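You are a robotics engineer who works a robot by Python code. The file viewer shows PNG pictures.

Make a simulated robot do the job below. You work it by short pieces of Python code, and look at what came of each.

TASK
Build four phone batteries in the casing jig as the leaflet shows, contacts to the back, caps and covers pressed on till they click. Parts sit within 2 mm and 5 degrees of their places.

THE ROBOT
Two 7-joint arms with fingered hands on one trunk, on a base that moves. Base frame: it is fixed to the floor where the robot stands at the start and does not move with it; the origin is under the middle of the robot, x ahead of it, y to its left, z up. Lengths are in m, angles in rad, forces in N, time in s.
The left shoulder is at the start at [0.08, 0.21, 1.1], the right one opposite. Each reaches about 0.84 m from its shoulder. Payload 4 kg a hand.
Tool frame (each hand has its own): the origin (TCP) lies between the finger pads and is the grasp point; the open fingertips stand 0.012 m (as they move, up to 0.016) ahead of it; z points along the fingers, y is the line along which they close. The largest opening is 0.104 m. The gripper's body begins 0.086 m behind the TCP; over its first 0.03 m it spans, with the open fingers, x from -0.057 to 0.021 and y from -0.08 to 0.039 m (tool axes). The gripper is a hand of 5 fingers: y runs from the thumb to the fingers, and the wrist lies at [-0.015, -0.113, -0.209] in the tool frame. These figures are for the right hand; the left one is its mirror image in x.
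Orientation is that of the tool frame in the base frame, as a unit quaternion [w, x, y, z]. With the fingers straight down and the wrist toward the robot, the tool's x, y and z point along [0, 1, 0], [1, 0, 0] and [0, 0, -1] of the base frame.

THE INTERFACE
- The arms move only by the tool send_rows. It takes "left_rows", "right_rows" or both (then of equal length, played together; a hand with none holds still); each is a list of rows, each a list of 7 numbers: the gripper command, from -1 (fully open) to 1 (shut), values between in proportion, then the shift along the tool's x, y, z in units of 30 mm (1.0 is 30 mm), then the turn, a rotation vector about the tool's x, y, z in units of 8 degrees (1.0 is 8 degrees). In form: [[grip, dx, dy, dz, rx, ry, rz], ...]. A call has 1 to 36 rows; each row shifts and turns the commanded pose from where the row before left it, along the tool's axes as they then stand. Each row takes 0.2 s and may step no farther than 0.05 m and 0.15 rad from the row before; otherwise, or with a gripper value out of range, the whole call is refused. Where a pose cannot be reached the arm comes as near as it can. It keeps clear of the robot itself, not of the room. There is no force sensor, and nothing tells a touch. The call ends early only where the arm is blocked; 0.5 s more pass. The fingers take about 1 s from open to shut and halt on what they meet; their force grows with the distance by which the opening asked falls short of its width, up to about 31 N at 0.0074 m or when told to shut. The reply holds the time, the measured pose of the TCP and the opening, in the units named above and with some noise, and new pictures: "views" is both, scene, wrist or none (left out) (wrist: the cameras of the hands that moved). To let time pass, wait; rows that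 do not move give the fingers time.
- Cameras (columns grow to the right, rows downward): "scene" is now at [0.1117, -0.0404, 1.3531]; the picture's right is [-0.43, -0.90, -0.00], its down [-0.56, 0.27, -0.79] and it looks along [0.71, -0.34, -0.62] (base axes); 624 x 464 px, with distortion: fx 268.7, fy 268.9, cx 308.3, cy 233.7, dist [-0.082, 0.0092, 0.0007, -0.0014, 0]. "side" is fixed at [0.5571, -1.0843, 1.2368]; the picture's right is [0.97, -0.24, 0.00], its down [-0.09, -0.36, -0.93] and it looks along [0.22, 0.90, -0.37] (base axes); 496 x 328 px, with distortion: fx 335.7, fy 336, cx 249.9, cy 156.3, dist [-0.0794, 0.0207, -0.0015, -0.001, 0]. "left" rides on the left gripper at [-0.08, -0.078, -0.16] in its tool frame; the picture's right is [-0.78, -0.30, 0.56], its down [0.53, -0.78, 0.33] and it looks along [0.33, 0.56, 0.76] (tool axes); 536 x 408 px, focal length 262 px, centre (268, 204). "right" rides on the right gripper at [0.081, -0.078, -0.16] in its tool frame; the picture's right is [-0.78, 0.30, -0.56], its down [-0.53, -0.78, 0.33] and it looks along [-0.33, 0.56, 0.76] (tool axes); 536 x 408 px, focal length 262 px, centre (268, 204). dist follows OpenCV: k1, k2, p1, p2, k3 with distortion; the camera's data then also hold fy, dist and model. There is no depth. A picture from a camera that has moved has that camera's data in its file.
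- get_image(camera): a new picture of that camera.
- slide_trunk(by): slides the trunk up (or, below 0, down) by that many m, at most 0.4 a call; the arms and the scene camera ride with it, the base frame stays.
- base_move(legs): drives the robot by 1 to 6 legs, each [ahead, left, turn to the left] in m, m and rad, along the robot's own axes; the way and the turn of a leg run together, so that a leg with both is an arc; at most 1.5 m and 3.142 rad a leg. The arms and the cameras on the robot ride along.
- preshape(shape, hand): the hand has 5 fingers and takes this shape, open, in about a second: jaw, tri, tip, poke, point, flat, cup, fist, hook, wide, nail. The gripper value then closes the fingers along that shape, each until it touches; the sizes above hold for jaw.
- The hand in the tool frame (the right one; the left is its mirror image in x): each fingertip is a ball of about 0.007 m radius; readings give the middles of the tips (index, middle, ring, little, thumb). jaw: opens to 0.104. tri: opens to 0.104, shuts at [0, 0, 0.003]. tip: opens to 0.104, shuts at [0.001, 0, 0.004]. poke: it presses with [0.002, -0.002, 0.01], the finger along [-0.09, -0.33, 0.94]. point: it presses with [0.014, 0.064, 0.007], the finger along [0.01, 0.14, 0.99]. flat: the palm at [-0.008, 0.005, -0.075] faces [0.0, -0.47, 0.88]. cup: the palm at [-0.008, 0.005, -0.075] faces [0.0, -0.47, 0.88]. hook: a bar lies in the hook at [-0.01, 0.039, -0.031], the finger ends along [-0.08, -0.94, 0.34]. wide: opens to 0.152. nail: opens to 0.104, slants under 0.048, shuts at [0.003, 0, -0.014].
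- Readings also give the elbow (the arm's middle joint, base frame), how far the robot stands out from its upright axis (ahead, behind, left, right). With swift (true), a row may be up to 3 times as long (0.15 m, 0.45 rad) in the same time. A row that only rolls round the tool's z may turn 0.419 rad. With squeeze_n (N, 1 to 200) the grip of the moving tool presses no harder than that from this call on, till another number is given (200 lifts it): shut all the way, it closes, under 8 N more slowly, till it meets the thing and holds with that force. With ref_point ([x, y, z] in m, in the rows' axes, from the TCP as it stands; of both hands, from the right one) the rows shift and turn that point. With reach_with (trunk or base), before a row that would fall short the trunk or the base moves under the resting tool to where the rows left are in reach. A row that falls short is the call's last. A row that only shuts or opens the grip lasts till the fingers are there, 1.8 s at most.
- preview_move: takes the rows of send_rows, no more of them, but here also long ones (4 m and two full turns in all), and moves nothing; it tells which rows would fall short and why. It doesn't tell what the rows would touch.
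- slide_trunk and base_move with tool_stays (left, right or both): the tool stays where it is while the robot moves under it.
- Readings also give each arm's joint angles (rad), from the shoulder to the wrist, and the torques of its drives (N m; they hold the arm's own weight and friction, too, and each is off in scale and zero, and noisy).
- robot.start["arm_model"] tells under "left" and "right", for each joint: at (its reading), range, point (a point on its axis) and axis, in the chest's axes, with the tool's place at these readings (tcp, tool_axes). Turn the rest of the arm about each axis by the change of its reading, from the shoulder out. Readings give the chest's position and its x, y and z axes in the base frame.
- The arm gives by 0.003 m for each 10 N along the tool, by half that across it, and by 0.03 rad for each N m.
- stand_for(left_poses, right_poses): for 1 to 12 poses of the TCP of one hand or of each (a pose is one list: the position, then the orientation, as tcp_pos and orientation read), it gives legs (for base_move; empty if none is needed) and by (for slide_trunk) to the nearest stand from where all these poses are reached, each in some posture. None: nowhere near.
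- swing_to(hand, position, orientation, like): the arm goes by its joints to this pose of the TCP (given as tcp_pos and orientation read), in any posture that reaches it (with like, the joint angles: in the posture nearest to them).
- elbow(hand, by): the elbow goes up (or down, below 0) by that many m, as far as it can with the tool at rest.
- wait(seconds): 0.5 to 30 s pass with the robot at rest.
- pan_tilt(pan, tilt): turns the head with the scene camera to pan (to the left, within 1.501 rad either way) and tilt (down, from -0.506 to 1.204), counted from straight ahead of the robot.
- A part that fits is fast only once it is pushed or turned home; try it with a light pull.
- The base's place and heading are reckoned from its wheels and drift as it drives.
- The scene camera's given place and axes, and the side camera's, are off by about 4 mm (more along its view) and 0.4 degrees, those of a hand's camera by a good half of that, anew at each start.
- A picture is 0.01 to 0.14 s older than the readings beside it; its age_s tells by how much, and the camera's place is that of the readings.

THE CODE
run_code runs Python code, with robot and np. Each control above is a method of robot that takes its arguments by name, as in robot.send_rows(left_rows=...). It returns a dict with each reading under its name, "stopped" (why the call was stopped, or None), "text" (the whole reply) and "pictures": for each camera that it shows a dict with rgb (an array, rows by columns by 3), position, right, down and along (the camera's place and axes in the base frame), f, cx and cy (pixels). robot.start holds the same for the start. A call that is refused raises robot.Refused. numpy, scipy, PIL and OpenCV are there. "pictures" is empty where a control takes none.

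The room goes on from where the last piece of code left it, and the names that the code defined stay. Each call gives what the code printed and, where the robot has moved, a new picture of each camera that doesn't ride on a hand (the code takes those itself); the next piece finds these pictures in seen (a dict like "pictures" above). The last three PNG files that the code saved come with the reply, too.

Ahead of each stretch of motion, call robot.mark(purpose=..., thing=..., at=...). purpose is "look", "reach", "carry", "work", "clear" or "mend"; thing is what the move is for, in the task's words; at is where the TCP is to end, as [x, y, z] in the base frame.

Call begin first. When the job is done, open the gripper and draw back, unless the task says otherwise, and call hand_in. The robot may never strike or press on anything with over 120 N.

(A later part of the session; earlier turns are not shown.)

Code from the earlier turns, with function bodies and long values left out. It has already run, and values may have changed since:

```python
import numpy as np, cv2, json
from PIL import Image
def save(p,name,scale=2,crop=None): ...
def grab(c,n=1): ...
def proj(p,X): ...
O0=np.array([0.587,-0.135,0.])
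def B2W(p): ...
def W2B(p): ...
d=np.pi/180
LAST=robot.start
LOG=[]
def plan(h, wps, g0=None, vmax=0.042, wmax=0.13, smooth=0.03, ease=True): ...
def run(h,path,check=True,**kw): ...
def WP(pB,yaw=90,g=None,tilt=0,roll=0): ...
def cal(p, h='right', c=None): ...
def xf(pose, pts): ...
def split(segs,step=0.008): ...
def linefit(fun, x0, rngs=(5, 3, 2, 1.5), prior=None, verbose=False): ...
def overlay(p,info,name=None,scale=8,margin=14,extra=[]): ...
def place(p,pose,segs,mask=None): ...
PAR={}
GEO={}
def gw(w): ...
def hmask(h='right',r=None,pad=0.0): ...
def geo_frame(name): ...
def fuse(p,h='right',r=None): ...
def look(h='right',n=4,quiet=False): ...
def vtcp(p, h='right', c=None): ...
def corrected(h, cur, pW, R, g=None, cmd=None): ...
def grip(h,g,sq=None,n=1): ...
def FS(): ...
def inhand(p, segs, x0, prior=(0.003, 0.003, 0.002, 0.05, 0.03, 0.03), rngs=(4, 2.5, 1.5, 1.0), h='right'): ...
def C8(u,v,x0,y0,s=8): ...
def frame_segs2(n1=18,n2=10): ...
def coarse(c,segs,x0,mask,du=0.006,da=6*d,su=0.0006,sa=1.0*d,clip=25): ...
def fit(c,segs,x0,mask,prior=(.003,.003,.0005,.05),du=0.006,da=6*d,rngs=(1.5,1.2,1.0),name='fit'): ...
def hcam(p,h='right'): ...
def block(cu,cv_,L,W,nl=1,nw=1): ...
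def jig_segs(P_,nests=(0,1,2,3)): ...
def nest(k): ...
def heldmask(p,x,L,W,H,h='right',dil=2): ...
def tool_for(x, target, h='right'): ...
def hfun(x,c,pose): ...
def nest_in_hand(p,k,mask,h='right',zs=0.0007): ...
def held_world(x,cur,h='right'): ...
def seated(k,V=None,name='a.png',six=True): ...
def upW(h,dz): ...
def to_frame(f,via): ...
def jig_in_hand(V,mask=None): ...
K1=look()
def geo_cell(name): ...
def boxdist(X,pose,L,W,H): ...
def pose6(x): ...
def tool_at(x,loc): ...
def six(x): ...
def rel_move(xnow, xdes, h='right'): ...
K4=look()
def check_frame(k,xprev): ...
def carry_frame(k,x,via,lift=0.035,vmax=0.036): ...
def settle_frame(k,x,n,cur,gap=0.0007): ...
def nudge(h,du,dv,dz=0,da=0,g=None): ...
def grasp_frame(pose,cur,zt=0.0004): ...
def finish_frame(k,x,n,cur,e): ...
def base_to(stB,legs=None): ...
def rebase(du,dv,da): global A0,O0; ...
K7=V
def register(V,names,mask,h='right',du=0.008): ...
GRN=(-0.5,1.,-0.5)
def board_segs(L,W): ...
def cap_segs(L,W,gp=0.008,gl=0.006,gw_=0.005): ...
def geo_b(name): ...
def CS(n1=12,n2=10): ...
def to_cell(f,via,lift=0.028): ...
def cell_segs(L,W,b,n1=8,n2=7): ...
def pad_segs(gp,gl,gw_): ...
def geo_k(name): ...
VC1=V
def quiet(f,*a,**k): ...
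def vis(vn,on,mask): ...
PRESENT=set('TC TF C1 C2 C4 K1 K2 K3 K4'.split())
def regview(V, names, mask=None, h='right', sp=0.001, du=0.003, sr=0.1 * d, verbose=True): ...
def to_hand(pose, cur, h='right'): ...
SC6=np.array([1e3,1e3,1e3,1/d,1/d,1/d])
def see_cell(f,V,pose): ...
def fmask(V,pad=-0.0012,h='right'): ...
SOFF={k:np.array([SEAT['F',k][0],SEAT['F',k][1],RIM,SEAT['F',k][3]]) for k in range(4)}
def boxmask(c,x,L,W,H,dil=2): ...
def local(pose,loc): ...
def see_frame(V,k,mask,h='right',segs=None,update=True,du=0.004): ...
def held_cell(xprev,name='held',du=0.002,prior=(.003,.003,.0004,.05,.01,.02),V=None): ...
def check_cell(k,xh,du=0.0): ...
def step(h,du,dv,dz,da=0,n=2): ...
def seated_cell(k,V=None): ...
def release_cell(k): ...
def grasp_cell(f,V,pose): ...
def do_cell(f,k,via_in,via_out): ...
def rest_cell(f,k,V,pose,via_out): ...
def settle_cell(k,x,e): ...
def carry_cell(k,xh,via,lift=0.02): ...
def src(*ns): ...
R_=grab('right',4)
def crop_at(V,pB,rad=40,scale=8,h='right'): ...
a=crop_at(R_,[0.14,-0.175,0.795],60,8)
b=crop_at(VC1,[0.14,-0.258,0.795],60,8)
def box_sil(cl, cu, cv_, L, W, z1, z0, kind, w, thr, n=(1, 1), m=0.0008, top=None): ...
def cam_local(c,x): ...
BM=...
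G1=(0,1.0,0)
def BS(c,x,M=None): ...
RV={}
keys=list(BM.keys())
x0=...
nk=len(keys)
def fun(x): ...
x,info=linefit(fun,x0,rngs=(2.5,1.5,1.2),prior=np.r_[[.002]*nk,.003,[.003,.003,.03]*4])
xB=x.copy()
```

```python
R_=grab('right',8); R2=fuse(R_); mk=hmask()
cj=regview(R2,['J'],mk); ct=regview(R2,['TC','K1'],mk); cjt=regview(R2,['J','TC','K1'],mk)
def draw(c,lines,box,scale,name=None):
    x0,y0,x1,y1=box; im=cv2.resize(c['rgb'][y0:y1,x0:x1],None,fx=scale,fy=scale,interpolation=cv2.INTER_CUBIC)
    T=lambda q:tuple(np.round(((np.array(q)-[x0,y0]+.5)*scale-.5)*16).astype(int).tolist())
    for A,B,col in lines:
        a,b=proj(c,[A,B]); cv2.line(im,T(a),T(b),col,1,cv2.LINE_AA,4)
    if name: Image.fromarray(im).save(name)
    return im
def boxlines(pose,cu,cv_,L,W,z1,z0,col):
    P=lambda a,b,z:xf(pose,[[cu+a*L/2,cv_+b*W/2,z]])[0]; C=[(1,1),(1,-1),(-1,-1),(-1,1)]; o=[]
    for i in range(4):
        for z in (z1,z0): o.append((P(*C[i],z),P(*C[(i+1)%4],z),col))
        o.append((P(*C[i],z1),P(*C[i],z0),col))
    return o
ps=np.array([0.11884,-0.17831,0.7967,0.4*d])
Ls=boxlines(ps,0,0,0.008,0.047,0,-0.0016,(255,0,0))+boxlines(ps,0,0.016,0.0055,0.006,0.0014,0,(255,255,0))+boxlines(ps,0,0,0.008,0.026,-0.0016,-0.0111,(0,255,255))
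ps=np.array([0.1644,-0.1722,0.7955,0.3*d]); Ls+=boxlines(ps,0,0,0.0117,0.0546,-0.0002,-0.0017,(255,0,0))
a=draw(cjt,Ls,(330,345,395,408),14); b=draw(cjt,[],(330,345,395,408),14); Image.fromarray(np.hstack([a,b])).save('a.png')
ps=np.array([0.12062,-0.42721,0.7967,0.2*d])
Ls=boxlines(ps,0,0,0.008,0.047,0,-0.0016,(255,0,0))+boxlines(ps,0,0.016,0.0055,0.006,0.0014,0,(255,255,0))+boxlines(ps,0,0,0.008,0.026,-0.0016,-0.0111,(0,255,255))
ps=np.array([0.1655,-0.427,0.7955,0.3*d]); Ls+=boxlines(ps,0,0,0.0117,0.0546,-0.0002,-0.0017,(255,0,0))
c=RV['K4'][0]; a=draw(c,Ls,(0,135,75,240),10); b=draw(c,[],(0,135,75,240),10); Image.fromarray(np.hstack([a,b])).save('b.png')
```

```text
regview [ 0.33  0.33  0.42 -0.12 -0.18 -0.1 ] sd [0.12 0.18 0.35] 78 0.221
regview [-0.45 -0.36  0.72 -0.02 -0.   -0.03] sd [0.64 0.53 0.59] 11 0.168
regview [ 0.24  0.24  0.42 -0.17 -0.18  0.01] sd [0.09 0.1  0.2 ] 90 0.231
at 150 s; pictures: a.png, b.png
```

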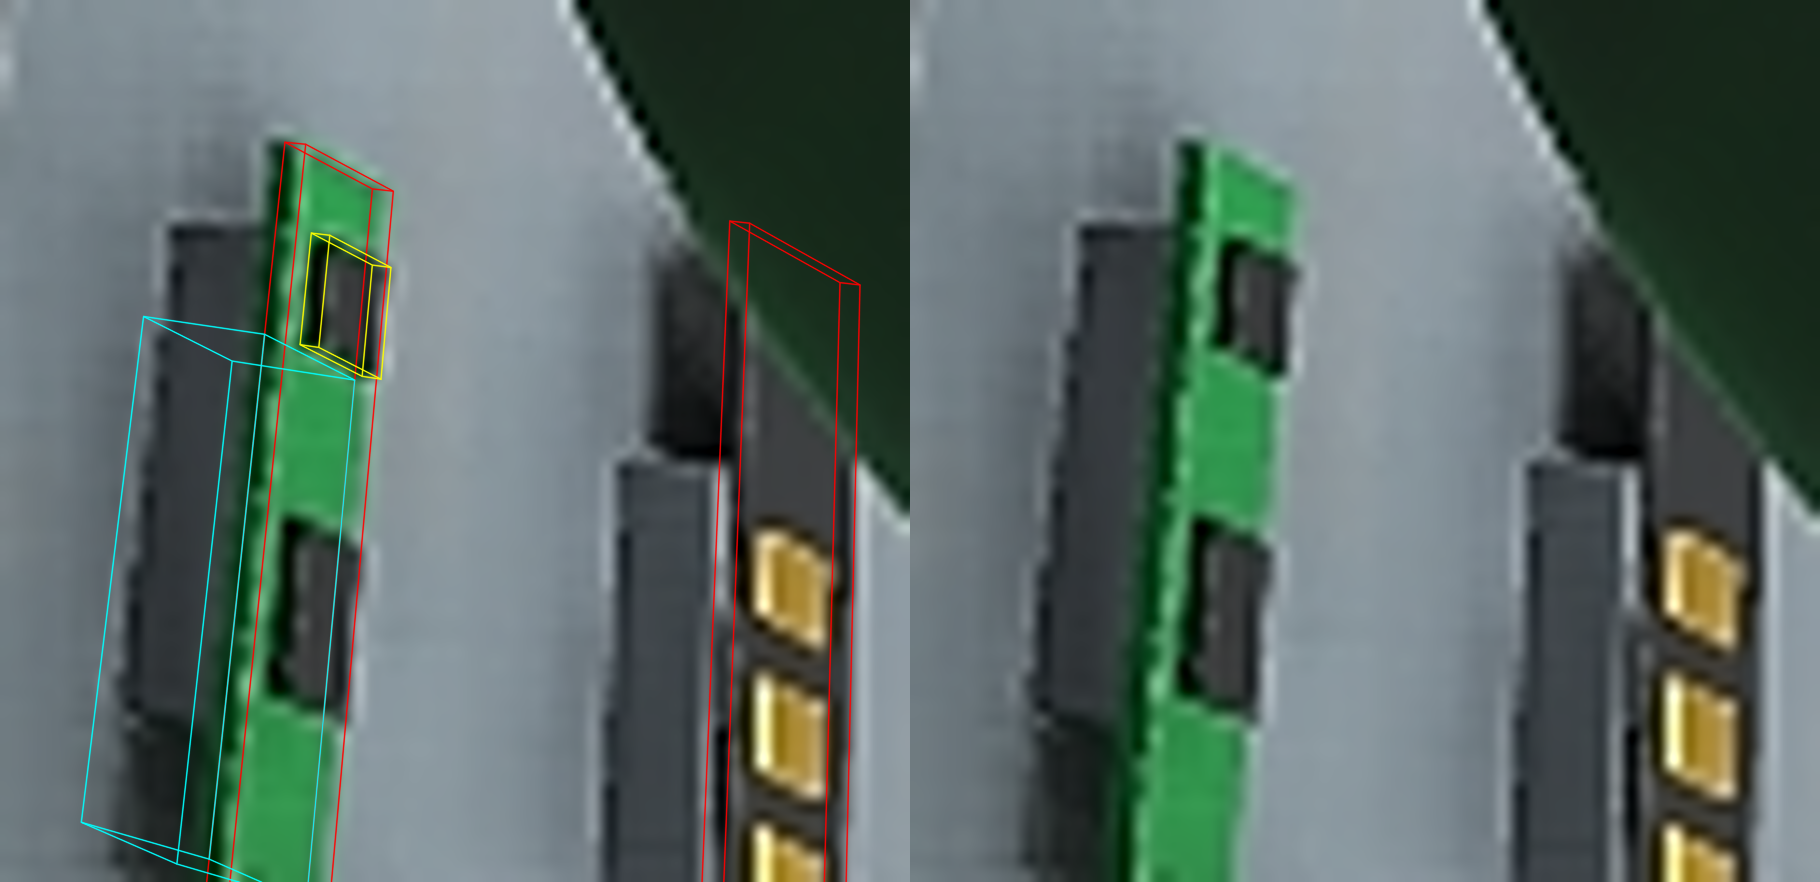

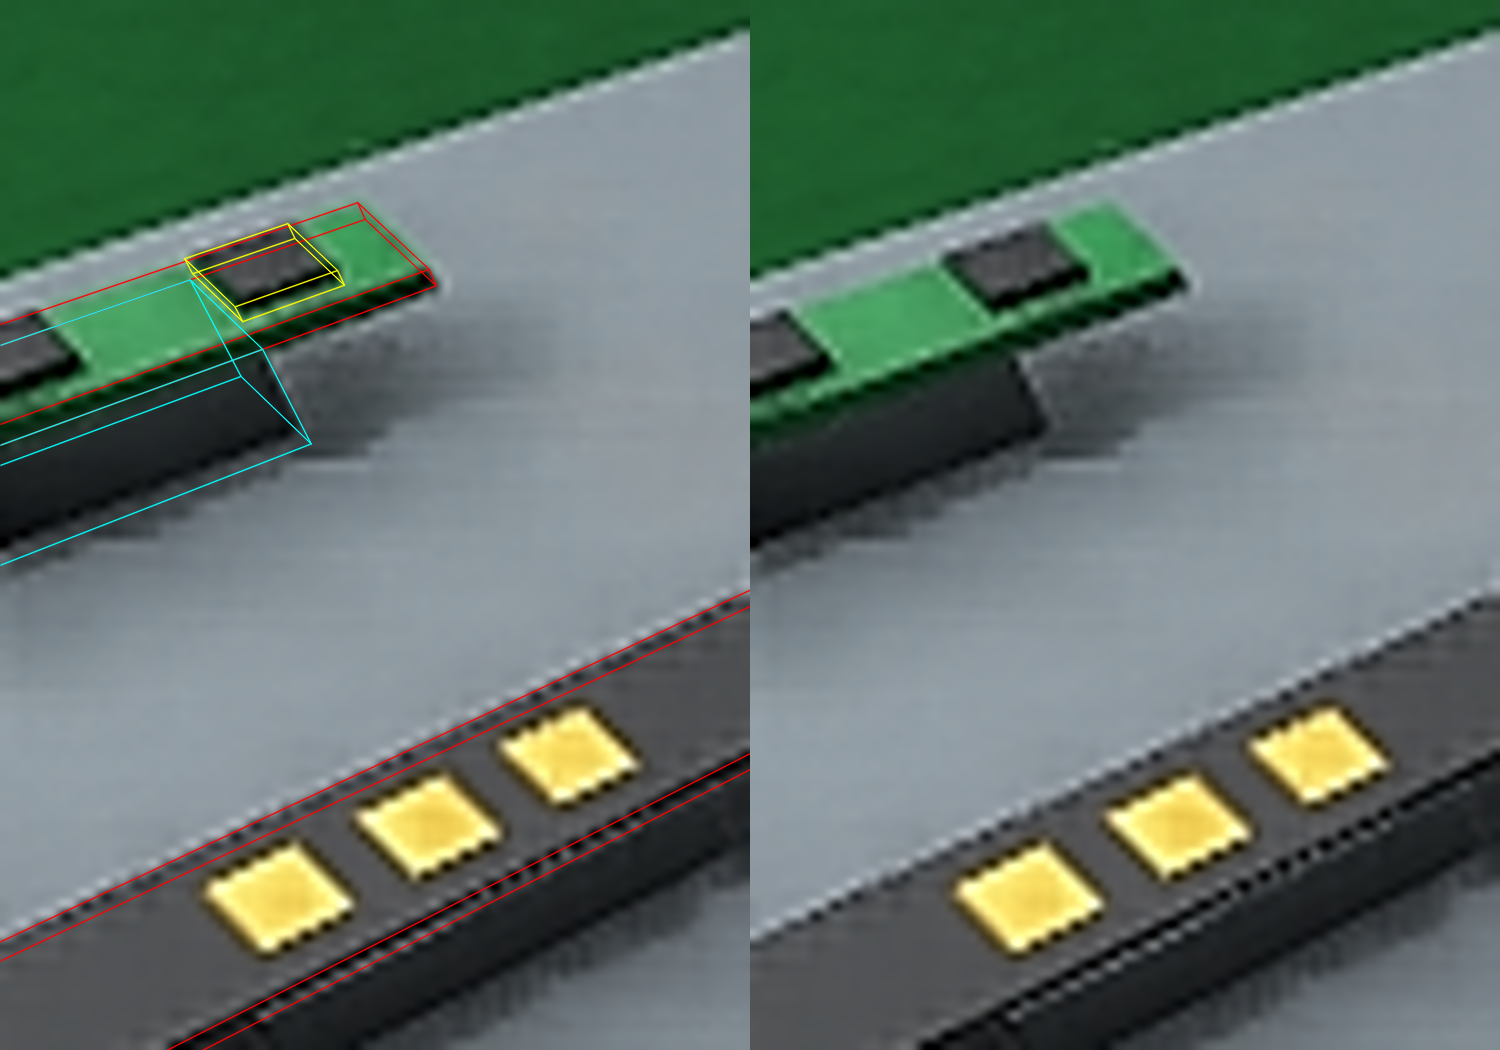

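```python
for r in LOG[-34:]:
    print(round(r['time'],1), W2B(np.array(r['right_tcp_pos'])).round(3), W2B(np.array(r['right_elbow'])).round(3), np.round(r['right_joint angles'],2))
def BS(c,x,M=None,ends=2):
    M=M or BM; cl=cam_local(c,x); l,h=M['L']/2,M['W']/2; m=0.0008; S=[]
    for a,b,nn,near in (([-l+m,-h],[l-m,-h],ends,cl[1]<-h),([l,-h+m],[l,h-m],12,cl[0]>l),([l-m,h],[-l+m,h],ends,cl[1]>h),([-l,h-m],[-l,-h+m],12,cl[0]<-l)):
        S.append((a+[0],b+[0],'+')+((G1,8) if near else (GRN,4))+(nn,))
    S=split(S)
    for p,l,w in ((M['p1'],M['l1'],M['w1']),(0,M['l1'],M['w0']),(-M['p1'],M['l1'],M['w1'])):
        S+=box_sil(cl,0,p,l,w,M['hc'],0,'-',G1,8,n=(2,0),m=0.0008)
        S+=[s for s in box_sil(cl,0,p,l,w,M['hc'],0,'-',G1,8,n=(0,2),m=0.0008) if s[0][2]==0]
    return S
BM=dict(L=0.008,W=0.047,hc=0.0014,p1=0.016,l1=0.0055,w1=0.006,w0=0.009)
RV['R']=(cjt,hmask())
keys=list(BM.keys()); nk=len(keys); x0=np.r_[[BM[k] for k in keys],0.7962,xB[13:]]
x,info=linefit(fun,x0,rngs=(1.5,1.2,1.0),prior=np.r_[[.002]*nk,.003,[.003,.003,.03]*4])
print({k:round(v*1e3,2) for k,v in zip(keys,x)},(info['sd'][:nk+1]*1e3).round(2),'z',x[nk].round(5),info['n'],info['N'],info['rms']); print((x[nk+1:].reshape(4,3)*[1e3,1e3,1/d]).round(2))
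overlay(RV['VC1'][0],dict(info,F=[f if np.linalg.norm(W2B(f[1])[:2]-[0.119,-0.177])<0.03 else (dict(rgb=None),)+f[1:] for f in info['F']]),'a.png',scale=12)
```

```text
100.0 [ 0.221 -0.165  0.819] [ 0.073 -0.476  1.113] [ 0.5   1.27 -1.73  0.92  2.12 -1.11 -1.49]
101.1 [ 0.223 -0.165  0.8  ] [ 0.074 -0.469  1.107] [ 0.47  1.25 -1.76  0.87  2.15 -1.09 -1.52]
101.3 [ 0.223 -0.166  0.8  ] [ 0.074 -0.469  1.107] [ 0.47  1.25 -1.76  0.87  2.15 -1.09 -1.52]
101.7 [ 0.223 -0.164  0.8  ] [ 0.077 -0.468  1.107] [ 0.47  1.25 -1.76  0.87  2.15 -1.09 -1.52]
103.0 [ 0.223 -0.165  0.797] [ 0.077 -0.468  1.107] [ 0.47  1.25 -1.76  0.87  2.15 -1.09 -1.52]
104.3 [ 0.224 -0.166  0.815] [ 0.074 -0.473  1.113] [ 0.48  1.27 -1.74  0.9   2.14 -1.1  -1.49]
108.3 [-0.007  0.127  0.82 ] [ 0.069 -0.271  1.121] [-0.23  1.3  -1.81  1.13  1.35 -0.57  0.16]
109.0 [-0.009  0.127  0.814] [ 0.064 -0.272  1.12 ] [-0.23  1.29 -1.82  1.13  1.31 -0.56  0.19]
110.5 [-0.009  0.128  0.814] [ 0.064 -0.272  1.12 ] [-0.23  1.29 -1.82  1.13  1.31 -0.56  0.19]
114.0 [ 0.243 -0.259  0.82 ] [ 0.038 -0.563  1.124] [ 0.82  1.31 -1.83  1.13  2.12 -0.9  -1.26]
115.1 [ 0.243 -0.258  0.799] [ 0.033 -0.556  1.116] [ 0.81  1.26 -1.84  1.11  2.09 -0.86 -1.27]
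116.4 [ 0.243 -0.258  0.799] [ 0.033 -0.556  1.116] [ 0.81  1.26 -1.84  1.11  2.09 -0.86 -1.27]
119.6 [-0.008  0.042  0.822] [ 0.092 -0.345  1.141] [ 0.04  1.35 -1.96  1.5   1.09 -0.54  0.42]
120.3 [-0.01   0.044  0.814] [ 0.089 -0.341  1.132] [ 0.03  1.32 -1.96  1.48  1.05 -0.55  0.45]
121.8 [-0.01   0.043  0.814] [ 0.089 -0.344  1.133] [ 0.03  1.32 -1.96  1.49  1.05 -0.55  0.45]
125.6 [ 0.243 -0.341  0.82 ] [ 0.011 -0.595  1.126] [ 0.97  1.31 -1.83  1.09  2.17 -1.05 -1.48]
126.6 [ 0.239 -0.342  0.799] [-0.    -0.602  1.119] [ 1.    1.28 -1.87  1.11  2.15 -0.95 -1.42]
127.0 [ 0.24  -0.342  0.799] [ 0.001 -0.599  1.118] [ 1.    1.28 -1.87  1.11  2.15 -0.95 -1.42]
128.3 [ 0.24  -0.342  0.799] [ 0.001 -0.599  1.118] [ 1.    1.28 -1.87  1.11  2.15 -0.95 -1.42]
131.4 [-0.006 -0.042  0.818] [ 0.09  -0.43   1.143] [ 0.32  1.34 -2.04  1.74  0.98 -0.51  0.41]
132.8 [-0.01  -0.041  0.814] [ 0.089 -0.432  1.13 ] [ 0.33  1.31 -2.04  1.74  0.92 -0.54  0.44]
133.4 [-0.008 -0.043  0.813] [ 0.09  -0.426  1.134] [ 0.33  1.31 -2.04  1.74  0.93 -0.53  0.44]
134.0 [-0.008 -0.041  0.813] [ 0.091 -0.426  1.135] [ 0.32  1.33 -2.06  1.73  0.95 -0.5   0.43]
134.7 [-0.007 -0.042  0.813] [ 0.091 -0.422  1.144] [ 0.31  1.34 -2.06  1.72  0.98 -0.49  0.4 ]
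135.2 [-0.007 -0.042  0.813] [ 0.092 -0.427  1.14 ] [ 0.32  1.33 -2.06  1.73  0.97 -0.5   0.42]
135.7 [-0.008 -0.041  0.814] [ 0.093 -0.426  1.139] [ 0.31  1.33 -2.06  1.72  0.97 -0.5   0.42]
137.2 [-0.008 -0.041  0.814] [ 0.093 -0.426  1.139] [ 0.31  1.33 -2.06  1.72  0.97 -0.5   0.42]
141.3 [ 0.235 -0.432  0.819] [ 0.008 -0.593  1.129] [ 0.97  1.32 -1.81  0.8   2.21 -1.42 -1.95]
142.4 [ 0.233 -0.433  0.799] [ 0.009 -0.59   1.118] [ 0.96  1.29 -1.84  0.77  2.22 -1.39 -1.99]
143.5 [ 0.233 -0.432  0.798] [ 0.009 -0.59   1.118] [ 0.96  1.29 -1.84  0.77  2.22 -1.39 -1.99]
146.9 [-0.007 -0.125  0.817] [ 0.073 -0.517  1.146] [ 0.63  1.36 -2.15  1.92  1.03 -0.46  0.19]
147.6 [-0.008 -0.128  0.814] [ 0.07  -0.517  1.144] [ 0.64  1.35 -2.16  1.92  1.02 -0.45  0.18]
148.1 [-0.008 -0.127  0.813] [ 0.065 -0.518  1.138] [ 0.64  1.34 -2.15  1.92  0.98 -0.48  0.21]
149.6 [-0.007 -0.127  0.814] [ 0.069 -0.518  1.139] [ 0.64  1.34 -2.15  1.92  0.98 -0.48  0.21]
{'L': np.float64(7.97), 'W': np.float64(46.88), 'hc': np.float64(1.53), 'p1': np.float64(15.99), 'l1': np.float64(5.15), 'w1': np.float64(5.98), 'w0': np.float64(9.02)} [0.01 0.04 0.05 0.01 0.03 0.03 0.04 0.02] z 0.79669 780 1288 0.142
[[ 118.64 -178.21    0.63]
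 [ 118.99 -258.68    0.42]
 [ 121.34 -339.2     0.35]
 [ 120.6  -427.09    0.3 ]]
at 150 s; pictures: a.png
```

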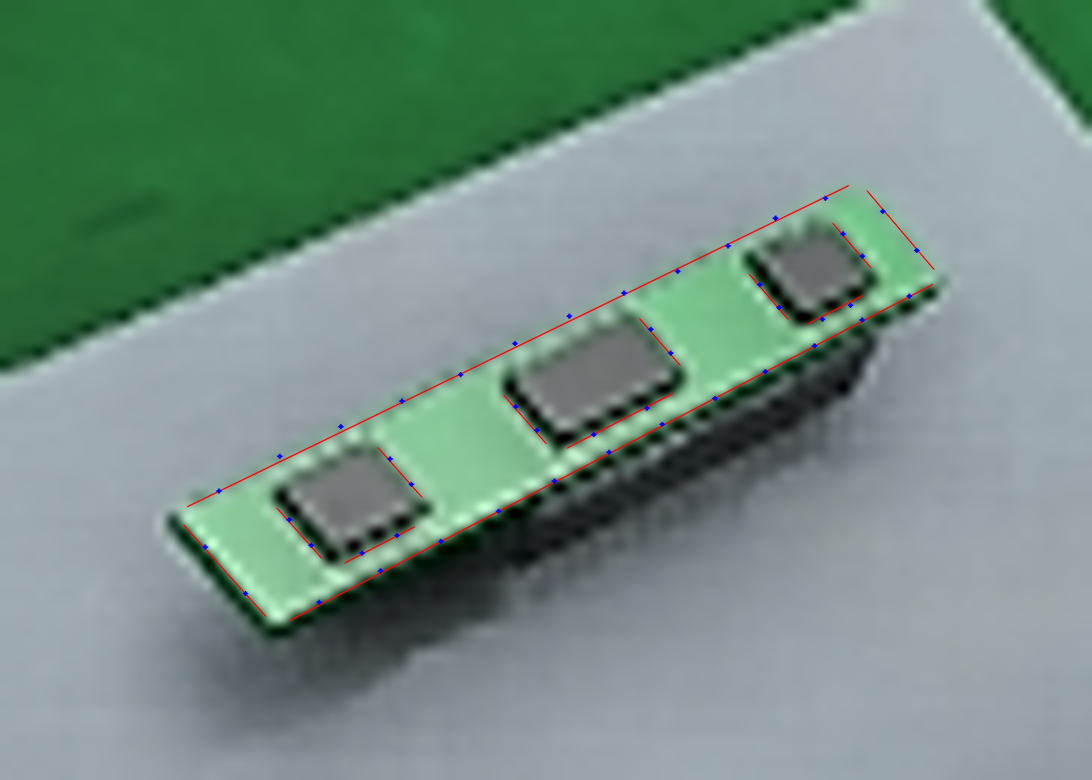

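```python
BM=dict(zip(keys,x[:nk])); BZ=0.7967
BP={i+1:np.array([x[nk+1+3*i],x[nk+2+3*i],BZ,x[nk+3+3*i]]) for i in range(4)}
def side_profile(c,pose,su,vr,zs):
    out=[]
    for z in zs:
        P=xf(pose,[[su,v,z] for v in np.linspace(*vr,30)]); uv=proj(c,P).astype(np.float32)
        out.append(cv2.remap(c['rgb'].astype(np.float32),uv[None,:,0].copy(),uv[None,:,1].copy(),cv2.INTER_LINEAR)[0].mean(0))
    return np.array(out)
zs=np.arange(0.002,-0.0135,-0.0005)
A=side_profile(RV['K4'][0],BP[4],0.004,(0.016,0.022),zs); B=side_profile(RV['K4'][0],BP[4],0.004,(0.003,0.011),zs); C=side_profile(cjt,BP[1],-0.004,(0.005,0.016),zs); D=side_profile(RV['K4'][0],BP[3],0.004,(-0.008,0.008),zs); E=side_profile(cjt,BP[1],-0.004,(0.020,0.023),zs)
for i,z in enumerate(zs): print(round(z*1e3,1),A[i].round(0),B[i].round(0),D[i].round(0),'|',C[i].round(0),E[i].round(0))
```

```text
2.0 [ 44. 103.  61.] [ 63. 137.  84.] [46. 92. 59.] | [ 38. 111.  58.] [ 61. 153.  91.]
1.5 [ 59. 125.  79.] [ 70. 147.  92.] [ 69. 124.  85.] | [ 48. 127.  71.] [ 60. 152.  89.]
1.0 [ 73. 138.  92.] [ 83. 158. 105.] [ 91. 152. 109.] | [ 62. 144.  86.] [ 66. 156.  94.]
0.5 [ 70. 131.  88.] [ 83. 150. 103.] [ 89. 148. 106.] | [ 72. 151.  95.] [ 80. 165. 107.]
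0.0 [38. 89. 52.] [ 48. 103.  63.] [ 59. 111.  73.] | [ 67. 139.  88.] [ 76. 153. 100.]
-0.5 [ 9. 48. 19.] [12. 54. 22.] [24. 65. 34.] | [36. 98. 54.] [37. 99. 55.]
-1.0 [ 4. 35. 15.] [ 8. 42. 19.] [ 7. 40. 15.] | [11. 62. 26.] [ 7. 57. 21.]
-1.5 [12. 36. 23.] [17. 45. 28.] [ 8. 36. 17.] | [13. 55. 27.] [18. 60. 33.]
-2.0 [48. 67. 60.] [27. 47. 35.] [17. 39. 26.] | [26. 59. 39.] [35. 69. 51.]
-2.5 [100. 114. 113.] [33. 47. 41.] [23. 40. 31.] | [40. 64. 51.] [70. 97. 87.]
-3.0 [117. 129. 131.] [36. 46. 43.] [27. 38. 34.] | [49. 66. 59.] [106. 125. 122.]
-3.5 [107. 116. 120.] [36. 43. 43.] [27. 35. 34.] | [52. 64. 62.] [108. 123. 124.]
-4.0 [ 98. 106. 111.] [36. 41. 42.] [27. 33. 33.] | [53. 60. 62.] [100. 112. 116.]
-4.5 [ 94. 102. 107.] [35. 40. 41.] [28. 32. 33.] | [53. 59. 62.] [ 98. 108. 114.]
-5.0 [ 90.  98. 103.] [34. 38. 40.] [29. 33. 34.] | [53. 59. 62.] [ 98. 108. 114.]
-5.5 [88. 95. 99.] [33. 37. 38.] [29. 32. 34.] | [54. 58. 62.] [ 98. 109. 114.]
-6.0 [86. 93. 97.] [31. 36. 37.] [27. 31. 33.] | [54. 59. 63.] [ 98. 109. 115.]
-6.5 [83. 90. 94.] [30. 34. 36.] [25. 29. 30.] | [54. 58. 62.] [ 99. 109. 115.]
-7.0 [83. 90. 94.] [29. 33. 34.] [22. 26. 27.] | [53. 57. 61.] [102. 112. 119.]
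-7.5 [84. 92. 95.] [27. 31. 33.] [19. 23. 24.] | [51. 56. 60.] [105. 116. 122.]
-8.0 [84. 92. 96.] [26. 29. 31.] [19. 23. 25.] | [46. 52. 56.] [106. 117. 123.]
-8.5 [84. 91. 95.] [22. 26. 27.] [28. 32. 34.] | [44. 50. 54.] [106. 117. 123.]
-9.0 [82. 90. 94.] [18. 22. 23.] [40. 44. 46.] | [56. 63. 68.] [109. 120. 127.]
-9.5 [82. 90. 93.] [25. 29. 31.] [49. 53. 55.] | [81. 89. 94.] [115. 126. 132.]
-10.0 [83. 91. 94.] [44. 49. 51.] [52. 57. 59.] | [ 99. 108. 113.] [118. 129. 136.]
-10.5 [85. 93. 96.] [58. 63. 65.] [54. 59. 61.] | [101. 110. 116.] [117. 129. 135.]
-11.0 [86. 94. 98.] [63. 68. 71.] [56. 61. 63.] | [ 97. 106. 112.] [117. 128. 135.]
-11.5 [ 88.  97. 101.] [65. 71. 74.] [58. 64. 66.] | [ 95. 105. 111.] [116. 128. 134.]
-12.0 [ 92. 101. 106.] [69. 76. 79.] [63. 68. 71.] | [ 95. 105. 111.] [115. 127. 134.]
-12.5 [ 99. 108. 113.] [78. 86. 90.] [69. 74. 78.] | [ 96. 107. 113.] [116. 128. 134.]
-13.0 [107. 117. 122.] [ 92. 100. 105.] [76. 82. 86.] | [ 98. 108. 114.] [117. 129. 136.]
at 150 s; pictures: none, as the robot has not moved
```

```python
BRX=-1.0*d; BHZ=-0.0022
def to_board(i,via,lift=0.022,g=0.057):
    pose=BP[i]; _,R=tool_for([0,0,BHZ,0,BRX,0],pose); pW=B2W(np.r_[pose[:2],pose[2]+0.016])
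    robot.mark(purpose='reach',thing='board %d'%i,at=B2W(np.r_[pose[:2],pose[2]-BHZ]).tolist())
    run('right',plan('right',[upW('right',lift)]+via+[(pW+[0,0,0.02],R,gw(g)),(pW,R)],smooth=0.02))
    V=look(); return (V,)+see_board(V,pose)
def see_board(V,pose,du=0.002):
    c=regview(V,sorted(PRESENT)); mk=fmask(V,-0.0005)
    x,info=fit(c,BS(c,pose),np.r_[pose[:2],BZ,pose[3]],mk,prior=(.003,.003,.00005,.05),du=du,da=1*d,name='board')
    xh=to_hand(x,vtcp(c)); print('in hand',(xh*SC6).round(2)); overlay(V,info,'a.png',scale=8,margin=30); return x,xh,info
V,x,xh,info=to_board(1,[WP([0.035,-0.172,0.842],91)])
save(V,'b.png',2)
```

```text
right t 151.2 B [ 0.1207 -0.1785  0.8134] ypr [90.8   0.04 -1.04] w 0.0565 err mm [ 2.1 -0.2  0.7] rot [0.04 0.04 0.17] q [0.775, 1.391, -2.056, 1.597, 1.857, -0.529, -0.77] chest z 1.1981
cam tcp [ 0.1187 -0.1784  0.8129] [90.99  0.1  -1.05] minus read [-2.01  0.08 -0.48] minus cmd [ 0.06 -0.17  0.22] tips [[0.0086, 0.0354, 0.004], [-0.0094, 0.0365, 0.0036]] [-0.0005, -0.037, 0.0032]
regview [-0.64 -0.46  0.67  0.02 -0.01 -0.02] sd [0.07 0.05 0.2 ] 13 0.061
board [ 118.77 -178.29  796.69    0.23] sd [0.05 0.05 0.06 0.19] 43 / 46 0.181
in hand [ -1.56  -0.6  -15.79  -0.67  -1.05  -0.09]
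at 151 s; pictures: scene, side, a.png, b.png
```

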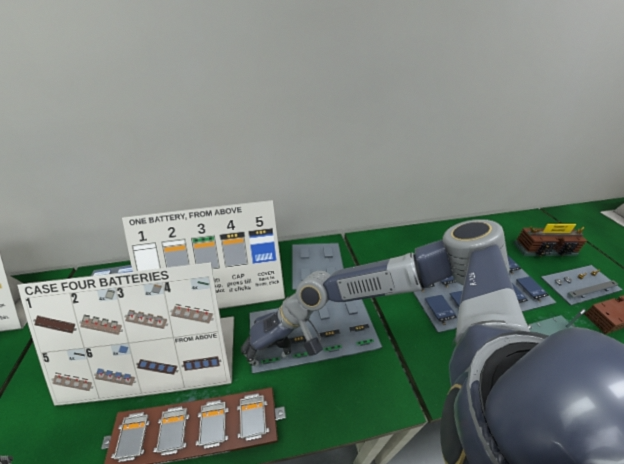

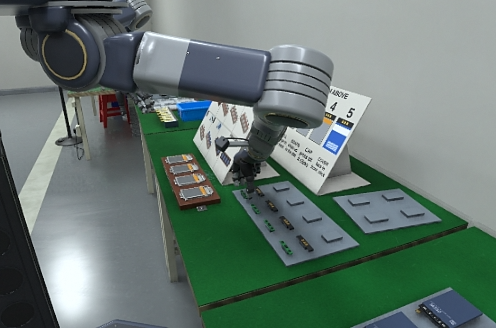

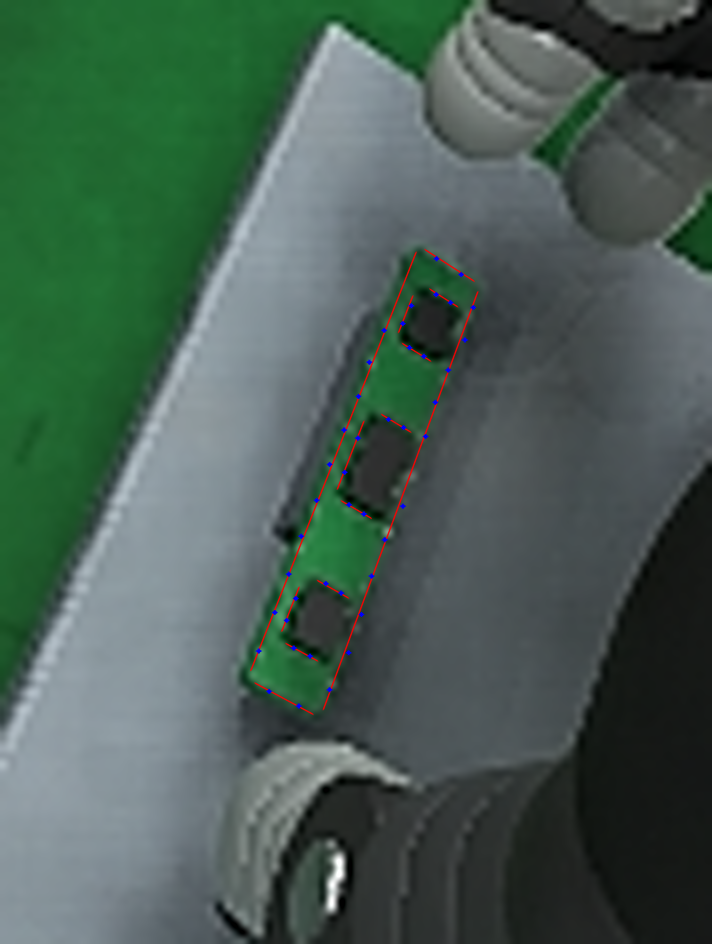

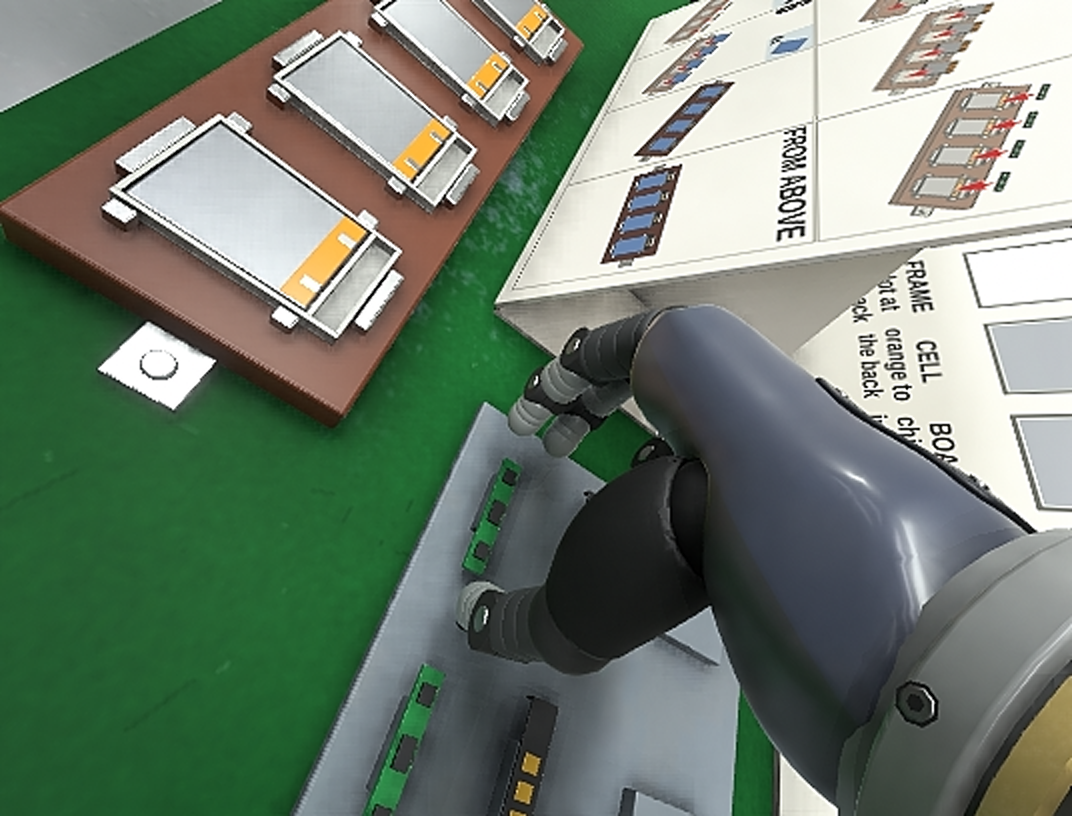

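```python
GEO0=dict(GEO)
BON={1,2,3,4}
def regboards(V,skip=None,extra=['J']):
    c0=cal(V); names=sorted(PRESENT)+extra
    for i in BON-{skip}:
        S=BS(c0,BP[i]); GEO['b%d'%i]=(lambda P,i=i,S=S:(BP[i],S)); names.append('b%d'%i)
    return regview(V,names,fmask(V,0.0))
def see_board(V,i,du=0.0015,extra=['J']):
    pose=BP[i]; c=regboards(V,None,extra); mk=fmask(V,-0.0005)
    x,info=fit(c,BS(c,pose),np.r_[pose[:2],BZ,pose[3]],mk,prior=(.003,.003,.00005,.05),du=du,da=1*d,name='board')
    x[3]=(x[3]+pose[3])/2
    xh=to_hand(x,vtcp(c)); print('in hand',(xh*SC6).round(2),'tcp z',vtcp(c)[0][2].round(4)); overlay(V,info,'a.png',scale=8,margin=30); return x,xh,info
see_board(V,1,extra=[]); x,xh,info=see_board(V,1)
des=[0,-0.0003,BHZ+0.0001,0,BRX,0]
pW,R=rel_move(xh,des); run('right',plan('right',[(pW,R,gw(0.054))],vmax=0.01))
V=look(); see_board(V,1,extra=[]); x,xh,info=see_board(V,1)
```

```text
regview [-0.54 -0.52  0.62  0.02 -0.01 -0.01] sd [0.06 0.04 0.11] 91 0.192
board [ 118.69 -178.21  796.69    0.22] sd [0.05 0.05 0.06 0.19] 43 / 46 0.184
in hand [ -1.54  -0.58 -15.84  -0.46  -1.06  -0.08] tcp z 0.8125
regview [-0.24 -0.37  0.31 -0.16 -0.11  0.01] sd [0.07 0.06 0.14] 181 0.313
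board [ 118.52 -178.2   796.7     0.35] sd [0.05 0.04 0.05 0.17] 43 / 46 0.164
in hand [ -1.41  -0.45 -16.15  -0.58  -1.15  -0.06] tcp z 0.8129
right t 152.1 B [ 0.119  -0.1791  0.7988] ypr [90.22 -0.07 -1.03] w 0.0532 err mm [ 1.8 -1.   0.1] rot [ 0.18 -0.01  0.17] q [0.773, 1.356, -2.075, 1.574, 1.833, -0.51, -0.773] chest z 1.1981
cam tcp [ 0.1191 -0.1786  0.799 ] [90.33 -0.03 -0.95] minus read [0.1  0.49 0.16] minus cmd [ 1.88 -0.51  0.31] tips [[0.0089, 0.0339, 0.0039], [-0.0091, 0.0337, 0.0042]] [-0.0009, -0.0354, 0.0032]
regview [-0.33 -0.17  0.85 -0.07  0.   -0.03] sd [0.09 0.04 0.15] 80 0.223
board [ 118.7  -178.21  796.69    0.43] sd [0.07 0.06 0.07 0.22] 38 / 46 0.201
in hand [-0.69  0.49 -1.35  0.18 -0.98  0.02] tcp z 0.798
regview [ 0.1   0.02  0.34 -0.27 -0.08  0.02] sd [0.08 0.08 0.17] 157 0.335
board [ 118.51 -178.16  796.7     0.56] sd [0.07 0.06 0.07 0.22] 38 / 46 0.208
in hand [-0.45  0.72 -1.85  0.04 -1.06  0.06] tcp z 0.7985
at 152 s; pictures: scene, side, a.png
```

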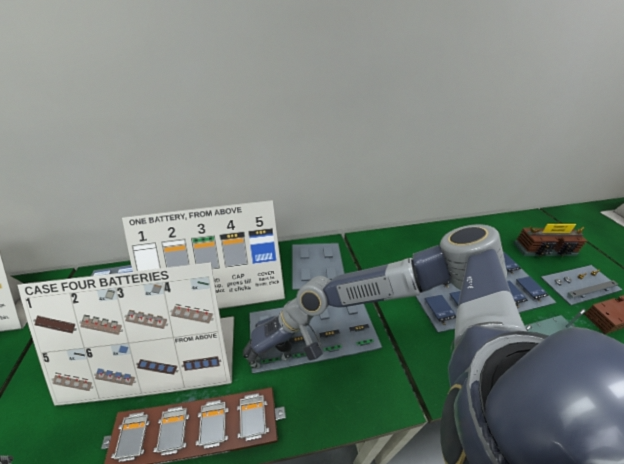

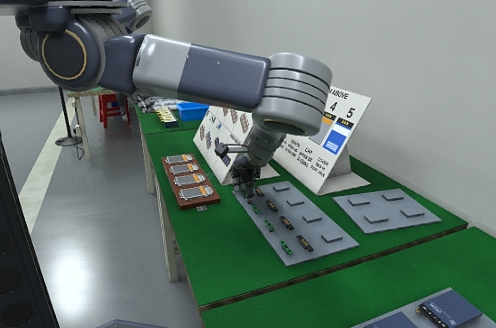

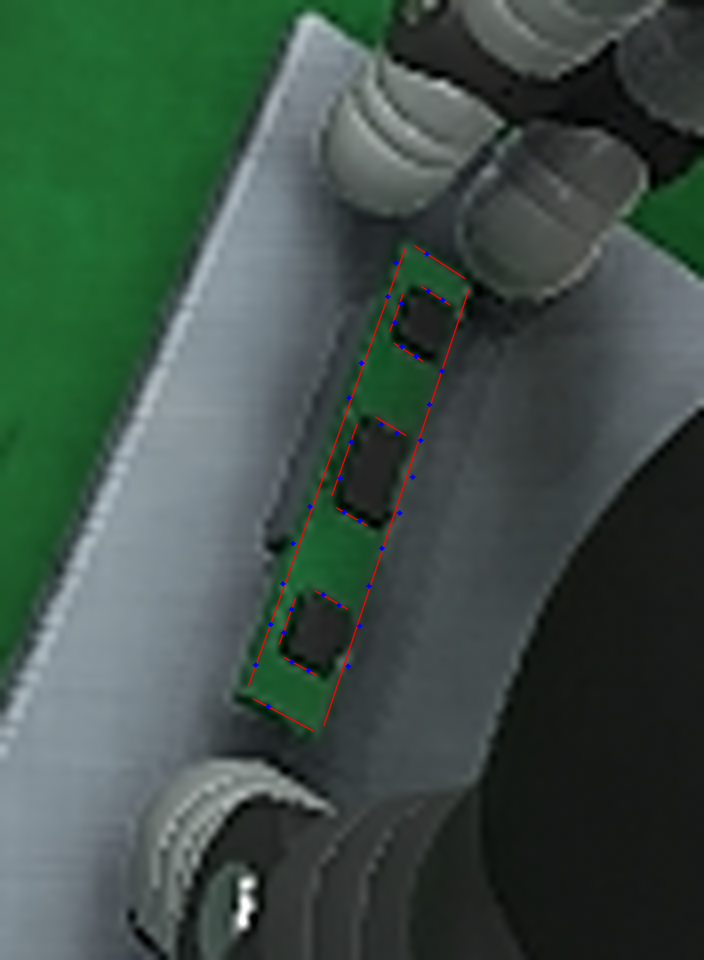

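```python
def held_board(xprev,du=0.0015,prior=(.003,.003,.0006,.05,.015,.04),V=None,name='held'):
    V=V or look(quiet=True); V['mask']=fmask(V); c=hcam(V)
    x,i=fit(c,BS(c,np.r_[W2B(O0)+xprev[:3],xprev[3]]) if False else BSH,xprev,V['mask'],prior=prior,du=du,da=2*d if du else 0,name=name,rngs=(1.3,1.1,1.0)); overlay(V,i,'a.png',scale=8,margin=30); return V,x,i
c_=hcam(V); print(W2B(c_['position']),W2B(O0)); BSH=BS(c_,np.array([0,0,-0.002,0]))
r=grip('right',gw(0.040),2)
V,xh,i=held_board(xh)
print(LAST['right_gripper_width'],np.array(LAST['right_fingertips'])[[0,1,4]]*1e3)
```

```text
[-0.07792131 -0.07604379  0.15901059] [0. 0. 0.]
right t 153.1 B [ 0.1189 -0.1791  0.799 ] ypr [90.22 -0.07 -1.03] w 0.0429 err mm [ 1.7 -1.   0.3] rot [ 0.18 -0.01  0.17] q [0.773, 1.358, -2.075, 1.576, 1.833, -0.508, -0.771] chest z 1.1981
held [-0.44  0.3  -1.71  0.17 -0.96 -4.34] sd [0.3  0.29 0.61 0.35 0.55 2.16] 31 / 46 0.172
0.0429 [[  7.7  27.9   3.8]
 [ -9.1  29.2   3.8]
 [  0.2 -28.6   3.6]]
at 153 s; pictures: scene, side, a.png
```

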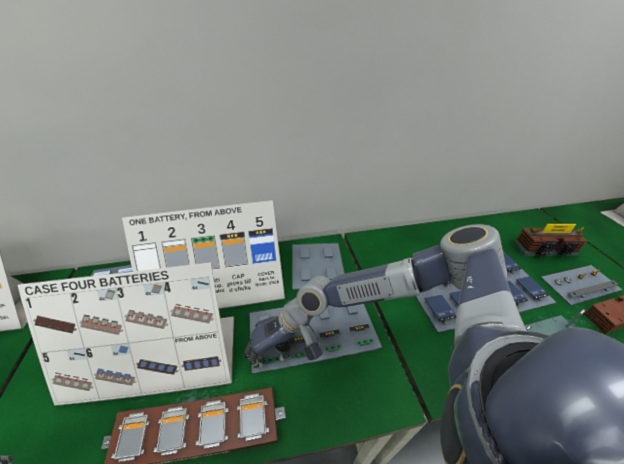

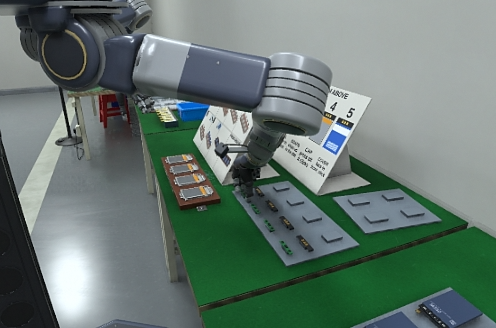

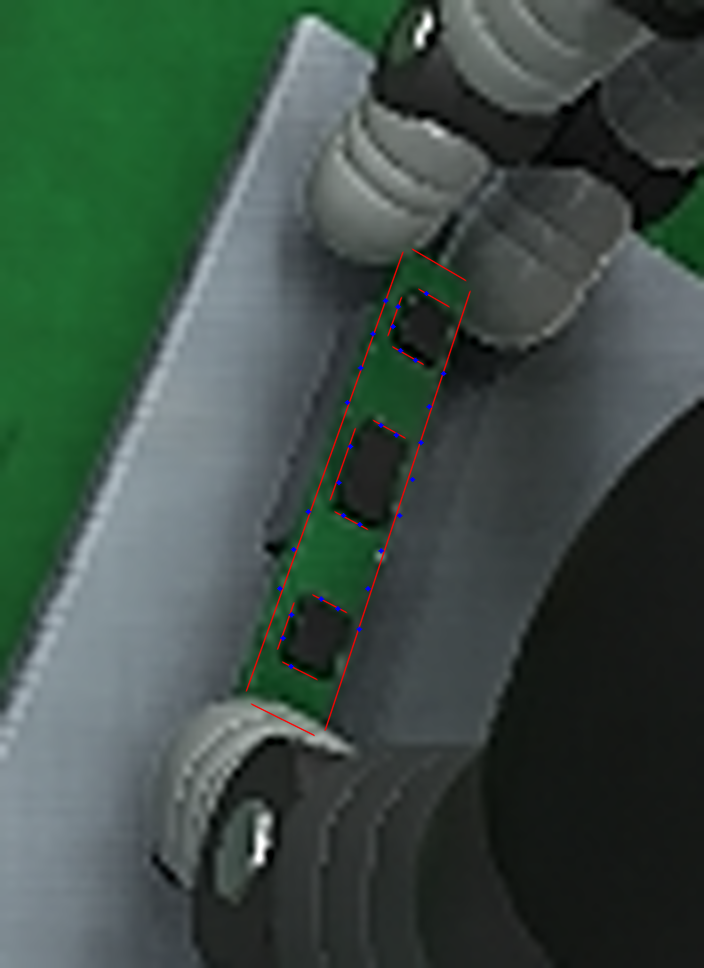

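```python
SLOT=0.0319
def slot(k): return local(nest(k)+SOFF[k],[SLOT,0,0])
BON.discard(1)
robot.mark(purpose='carry',thing='board 1 to frame 1',at=B2W(slot(0)[:3]+[0,0,0.009]).tolist())
run('right',plan('right',[upW('right',0.016)],vmax=0.008),check=False)
V,xh,i=held_board(xh)
print(LAST['right_gripper_width'],np.array(LAST['right_fingertips'])[[0,1,4]]*1e3)
```

```text
right t 154.2 B [ 0.1197 -0.1779  0.8148] ypr [90.22 -0.07 -1.03] w 0.0424 err mm [2.4 0.2 0.1] rot [ 0.18 -0.01  0.17] q [0.78, 1.393, -2.054, 1.607, 1.834, -0.527, -0.742] chest z 1.1981
held [ -1.16   0.    -1.55  -0.58  -1.89 -16.26] sd [0.51 0.51 1.05 0.65 1.03 6.67] 32 / 46 0.275
0.0424 [[  9.   28.5   3.9]
 [ -9.1  28.1   3.4]
 [  0.2 -28.6   3.6]]
at 154 s; pictures: scene, side, a.png
```

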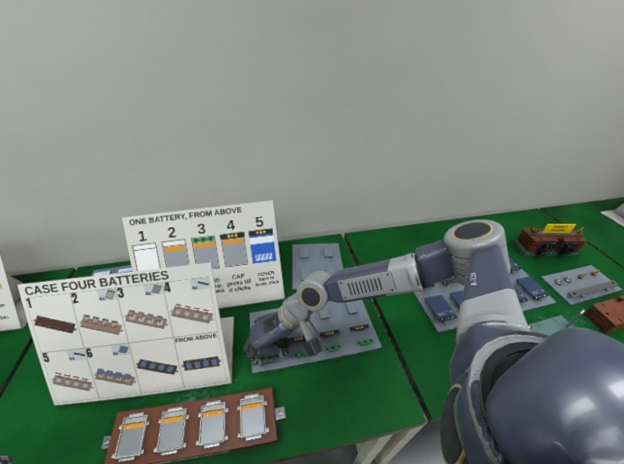

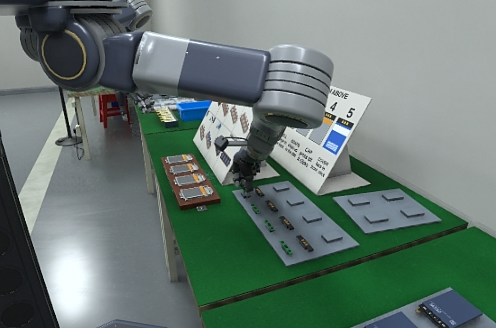

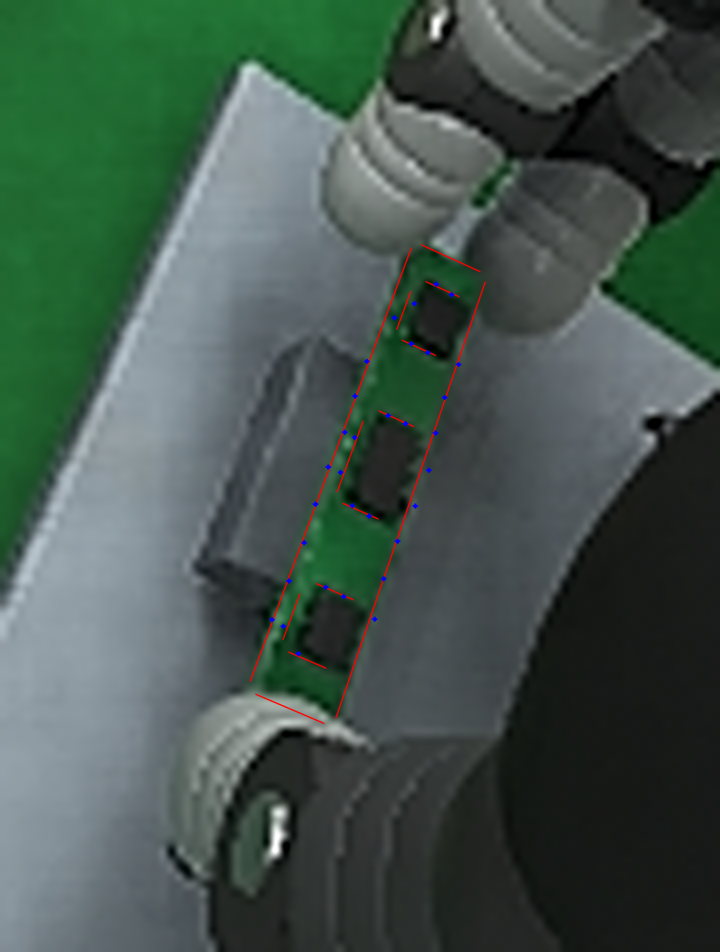

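```python
GMR=(-1.0,1.0,0)
def BS2(cl,T=0.002):
    M=BM; S=box_sil(cl,0,0,M['L'],M['W'],0,-T,'+',GMR,4,n=(2,14))
    for p,l,w in ((M['p1'],M['l1'],M['w1']),(0,M['l1'],M['w0']),(-M['p1'],M['l1'],M['w1'])):
        S+=box_sil(cl,0,p,l,w,M['hc'],0,'-',GMR,4,n=(2,0),m=0.0008)
        S+=[s for s in box_sil(cl,0,p,l,w,M['hc'],0,'-',GMR,4,n=(0,2),m=0.0008) if s[0][2]==0]
    return S
BSH=BS2(np.array([-0.078,-0.076,0.16]))
x0_=np.array([-0.0005,0.0003,-0.0018,0,BRX,0])
V,xh,i=held_board(x0_,V=V,prior=(.003,.003,.0006,.05,.015,.02))
save(V,'b.png',10,crop=(215,195,295,310))
```

```text
held [-0.62 -0.02 -1.52 -0.3  -1.29  0.93] sd [0.39 0.4  0.82 0.46 0.7  1.73] 37 / 50 0.222
at 154 s; pictures: a.png, b.png
```

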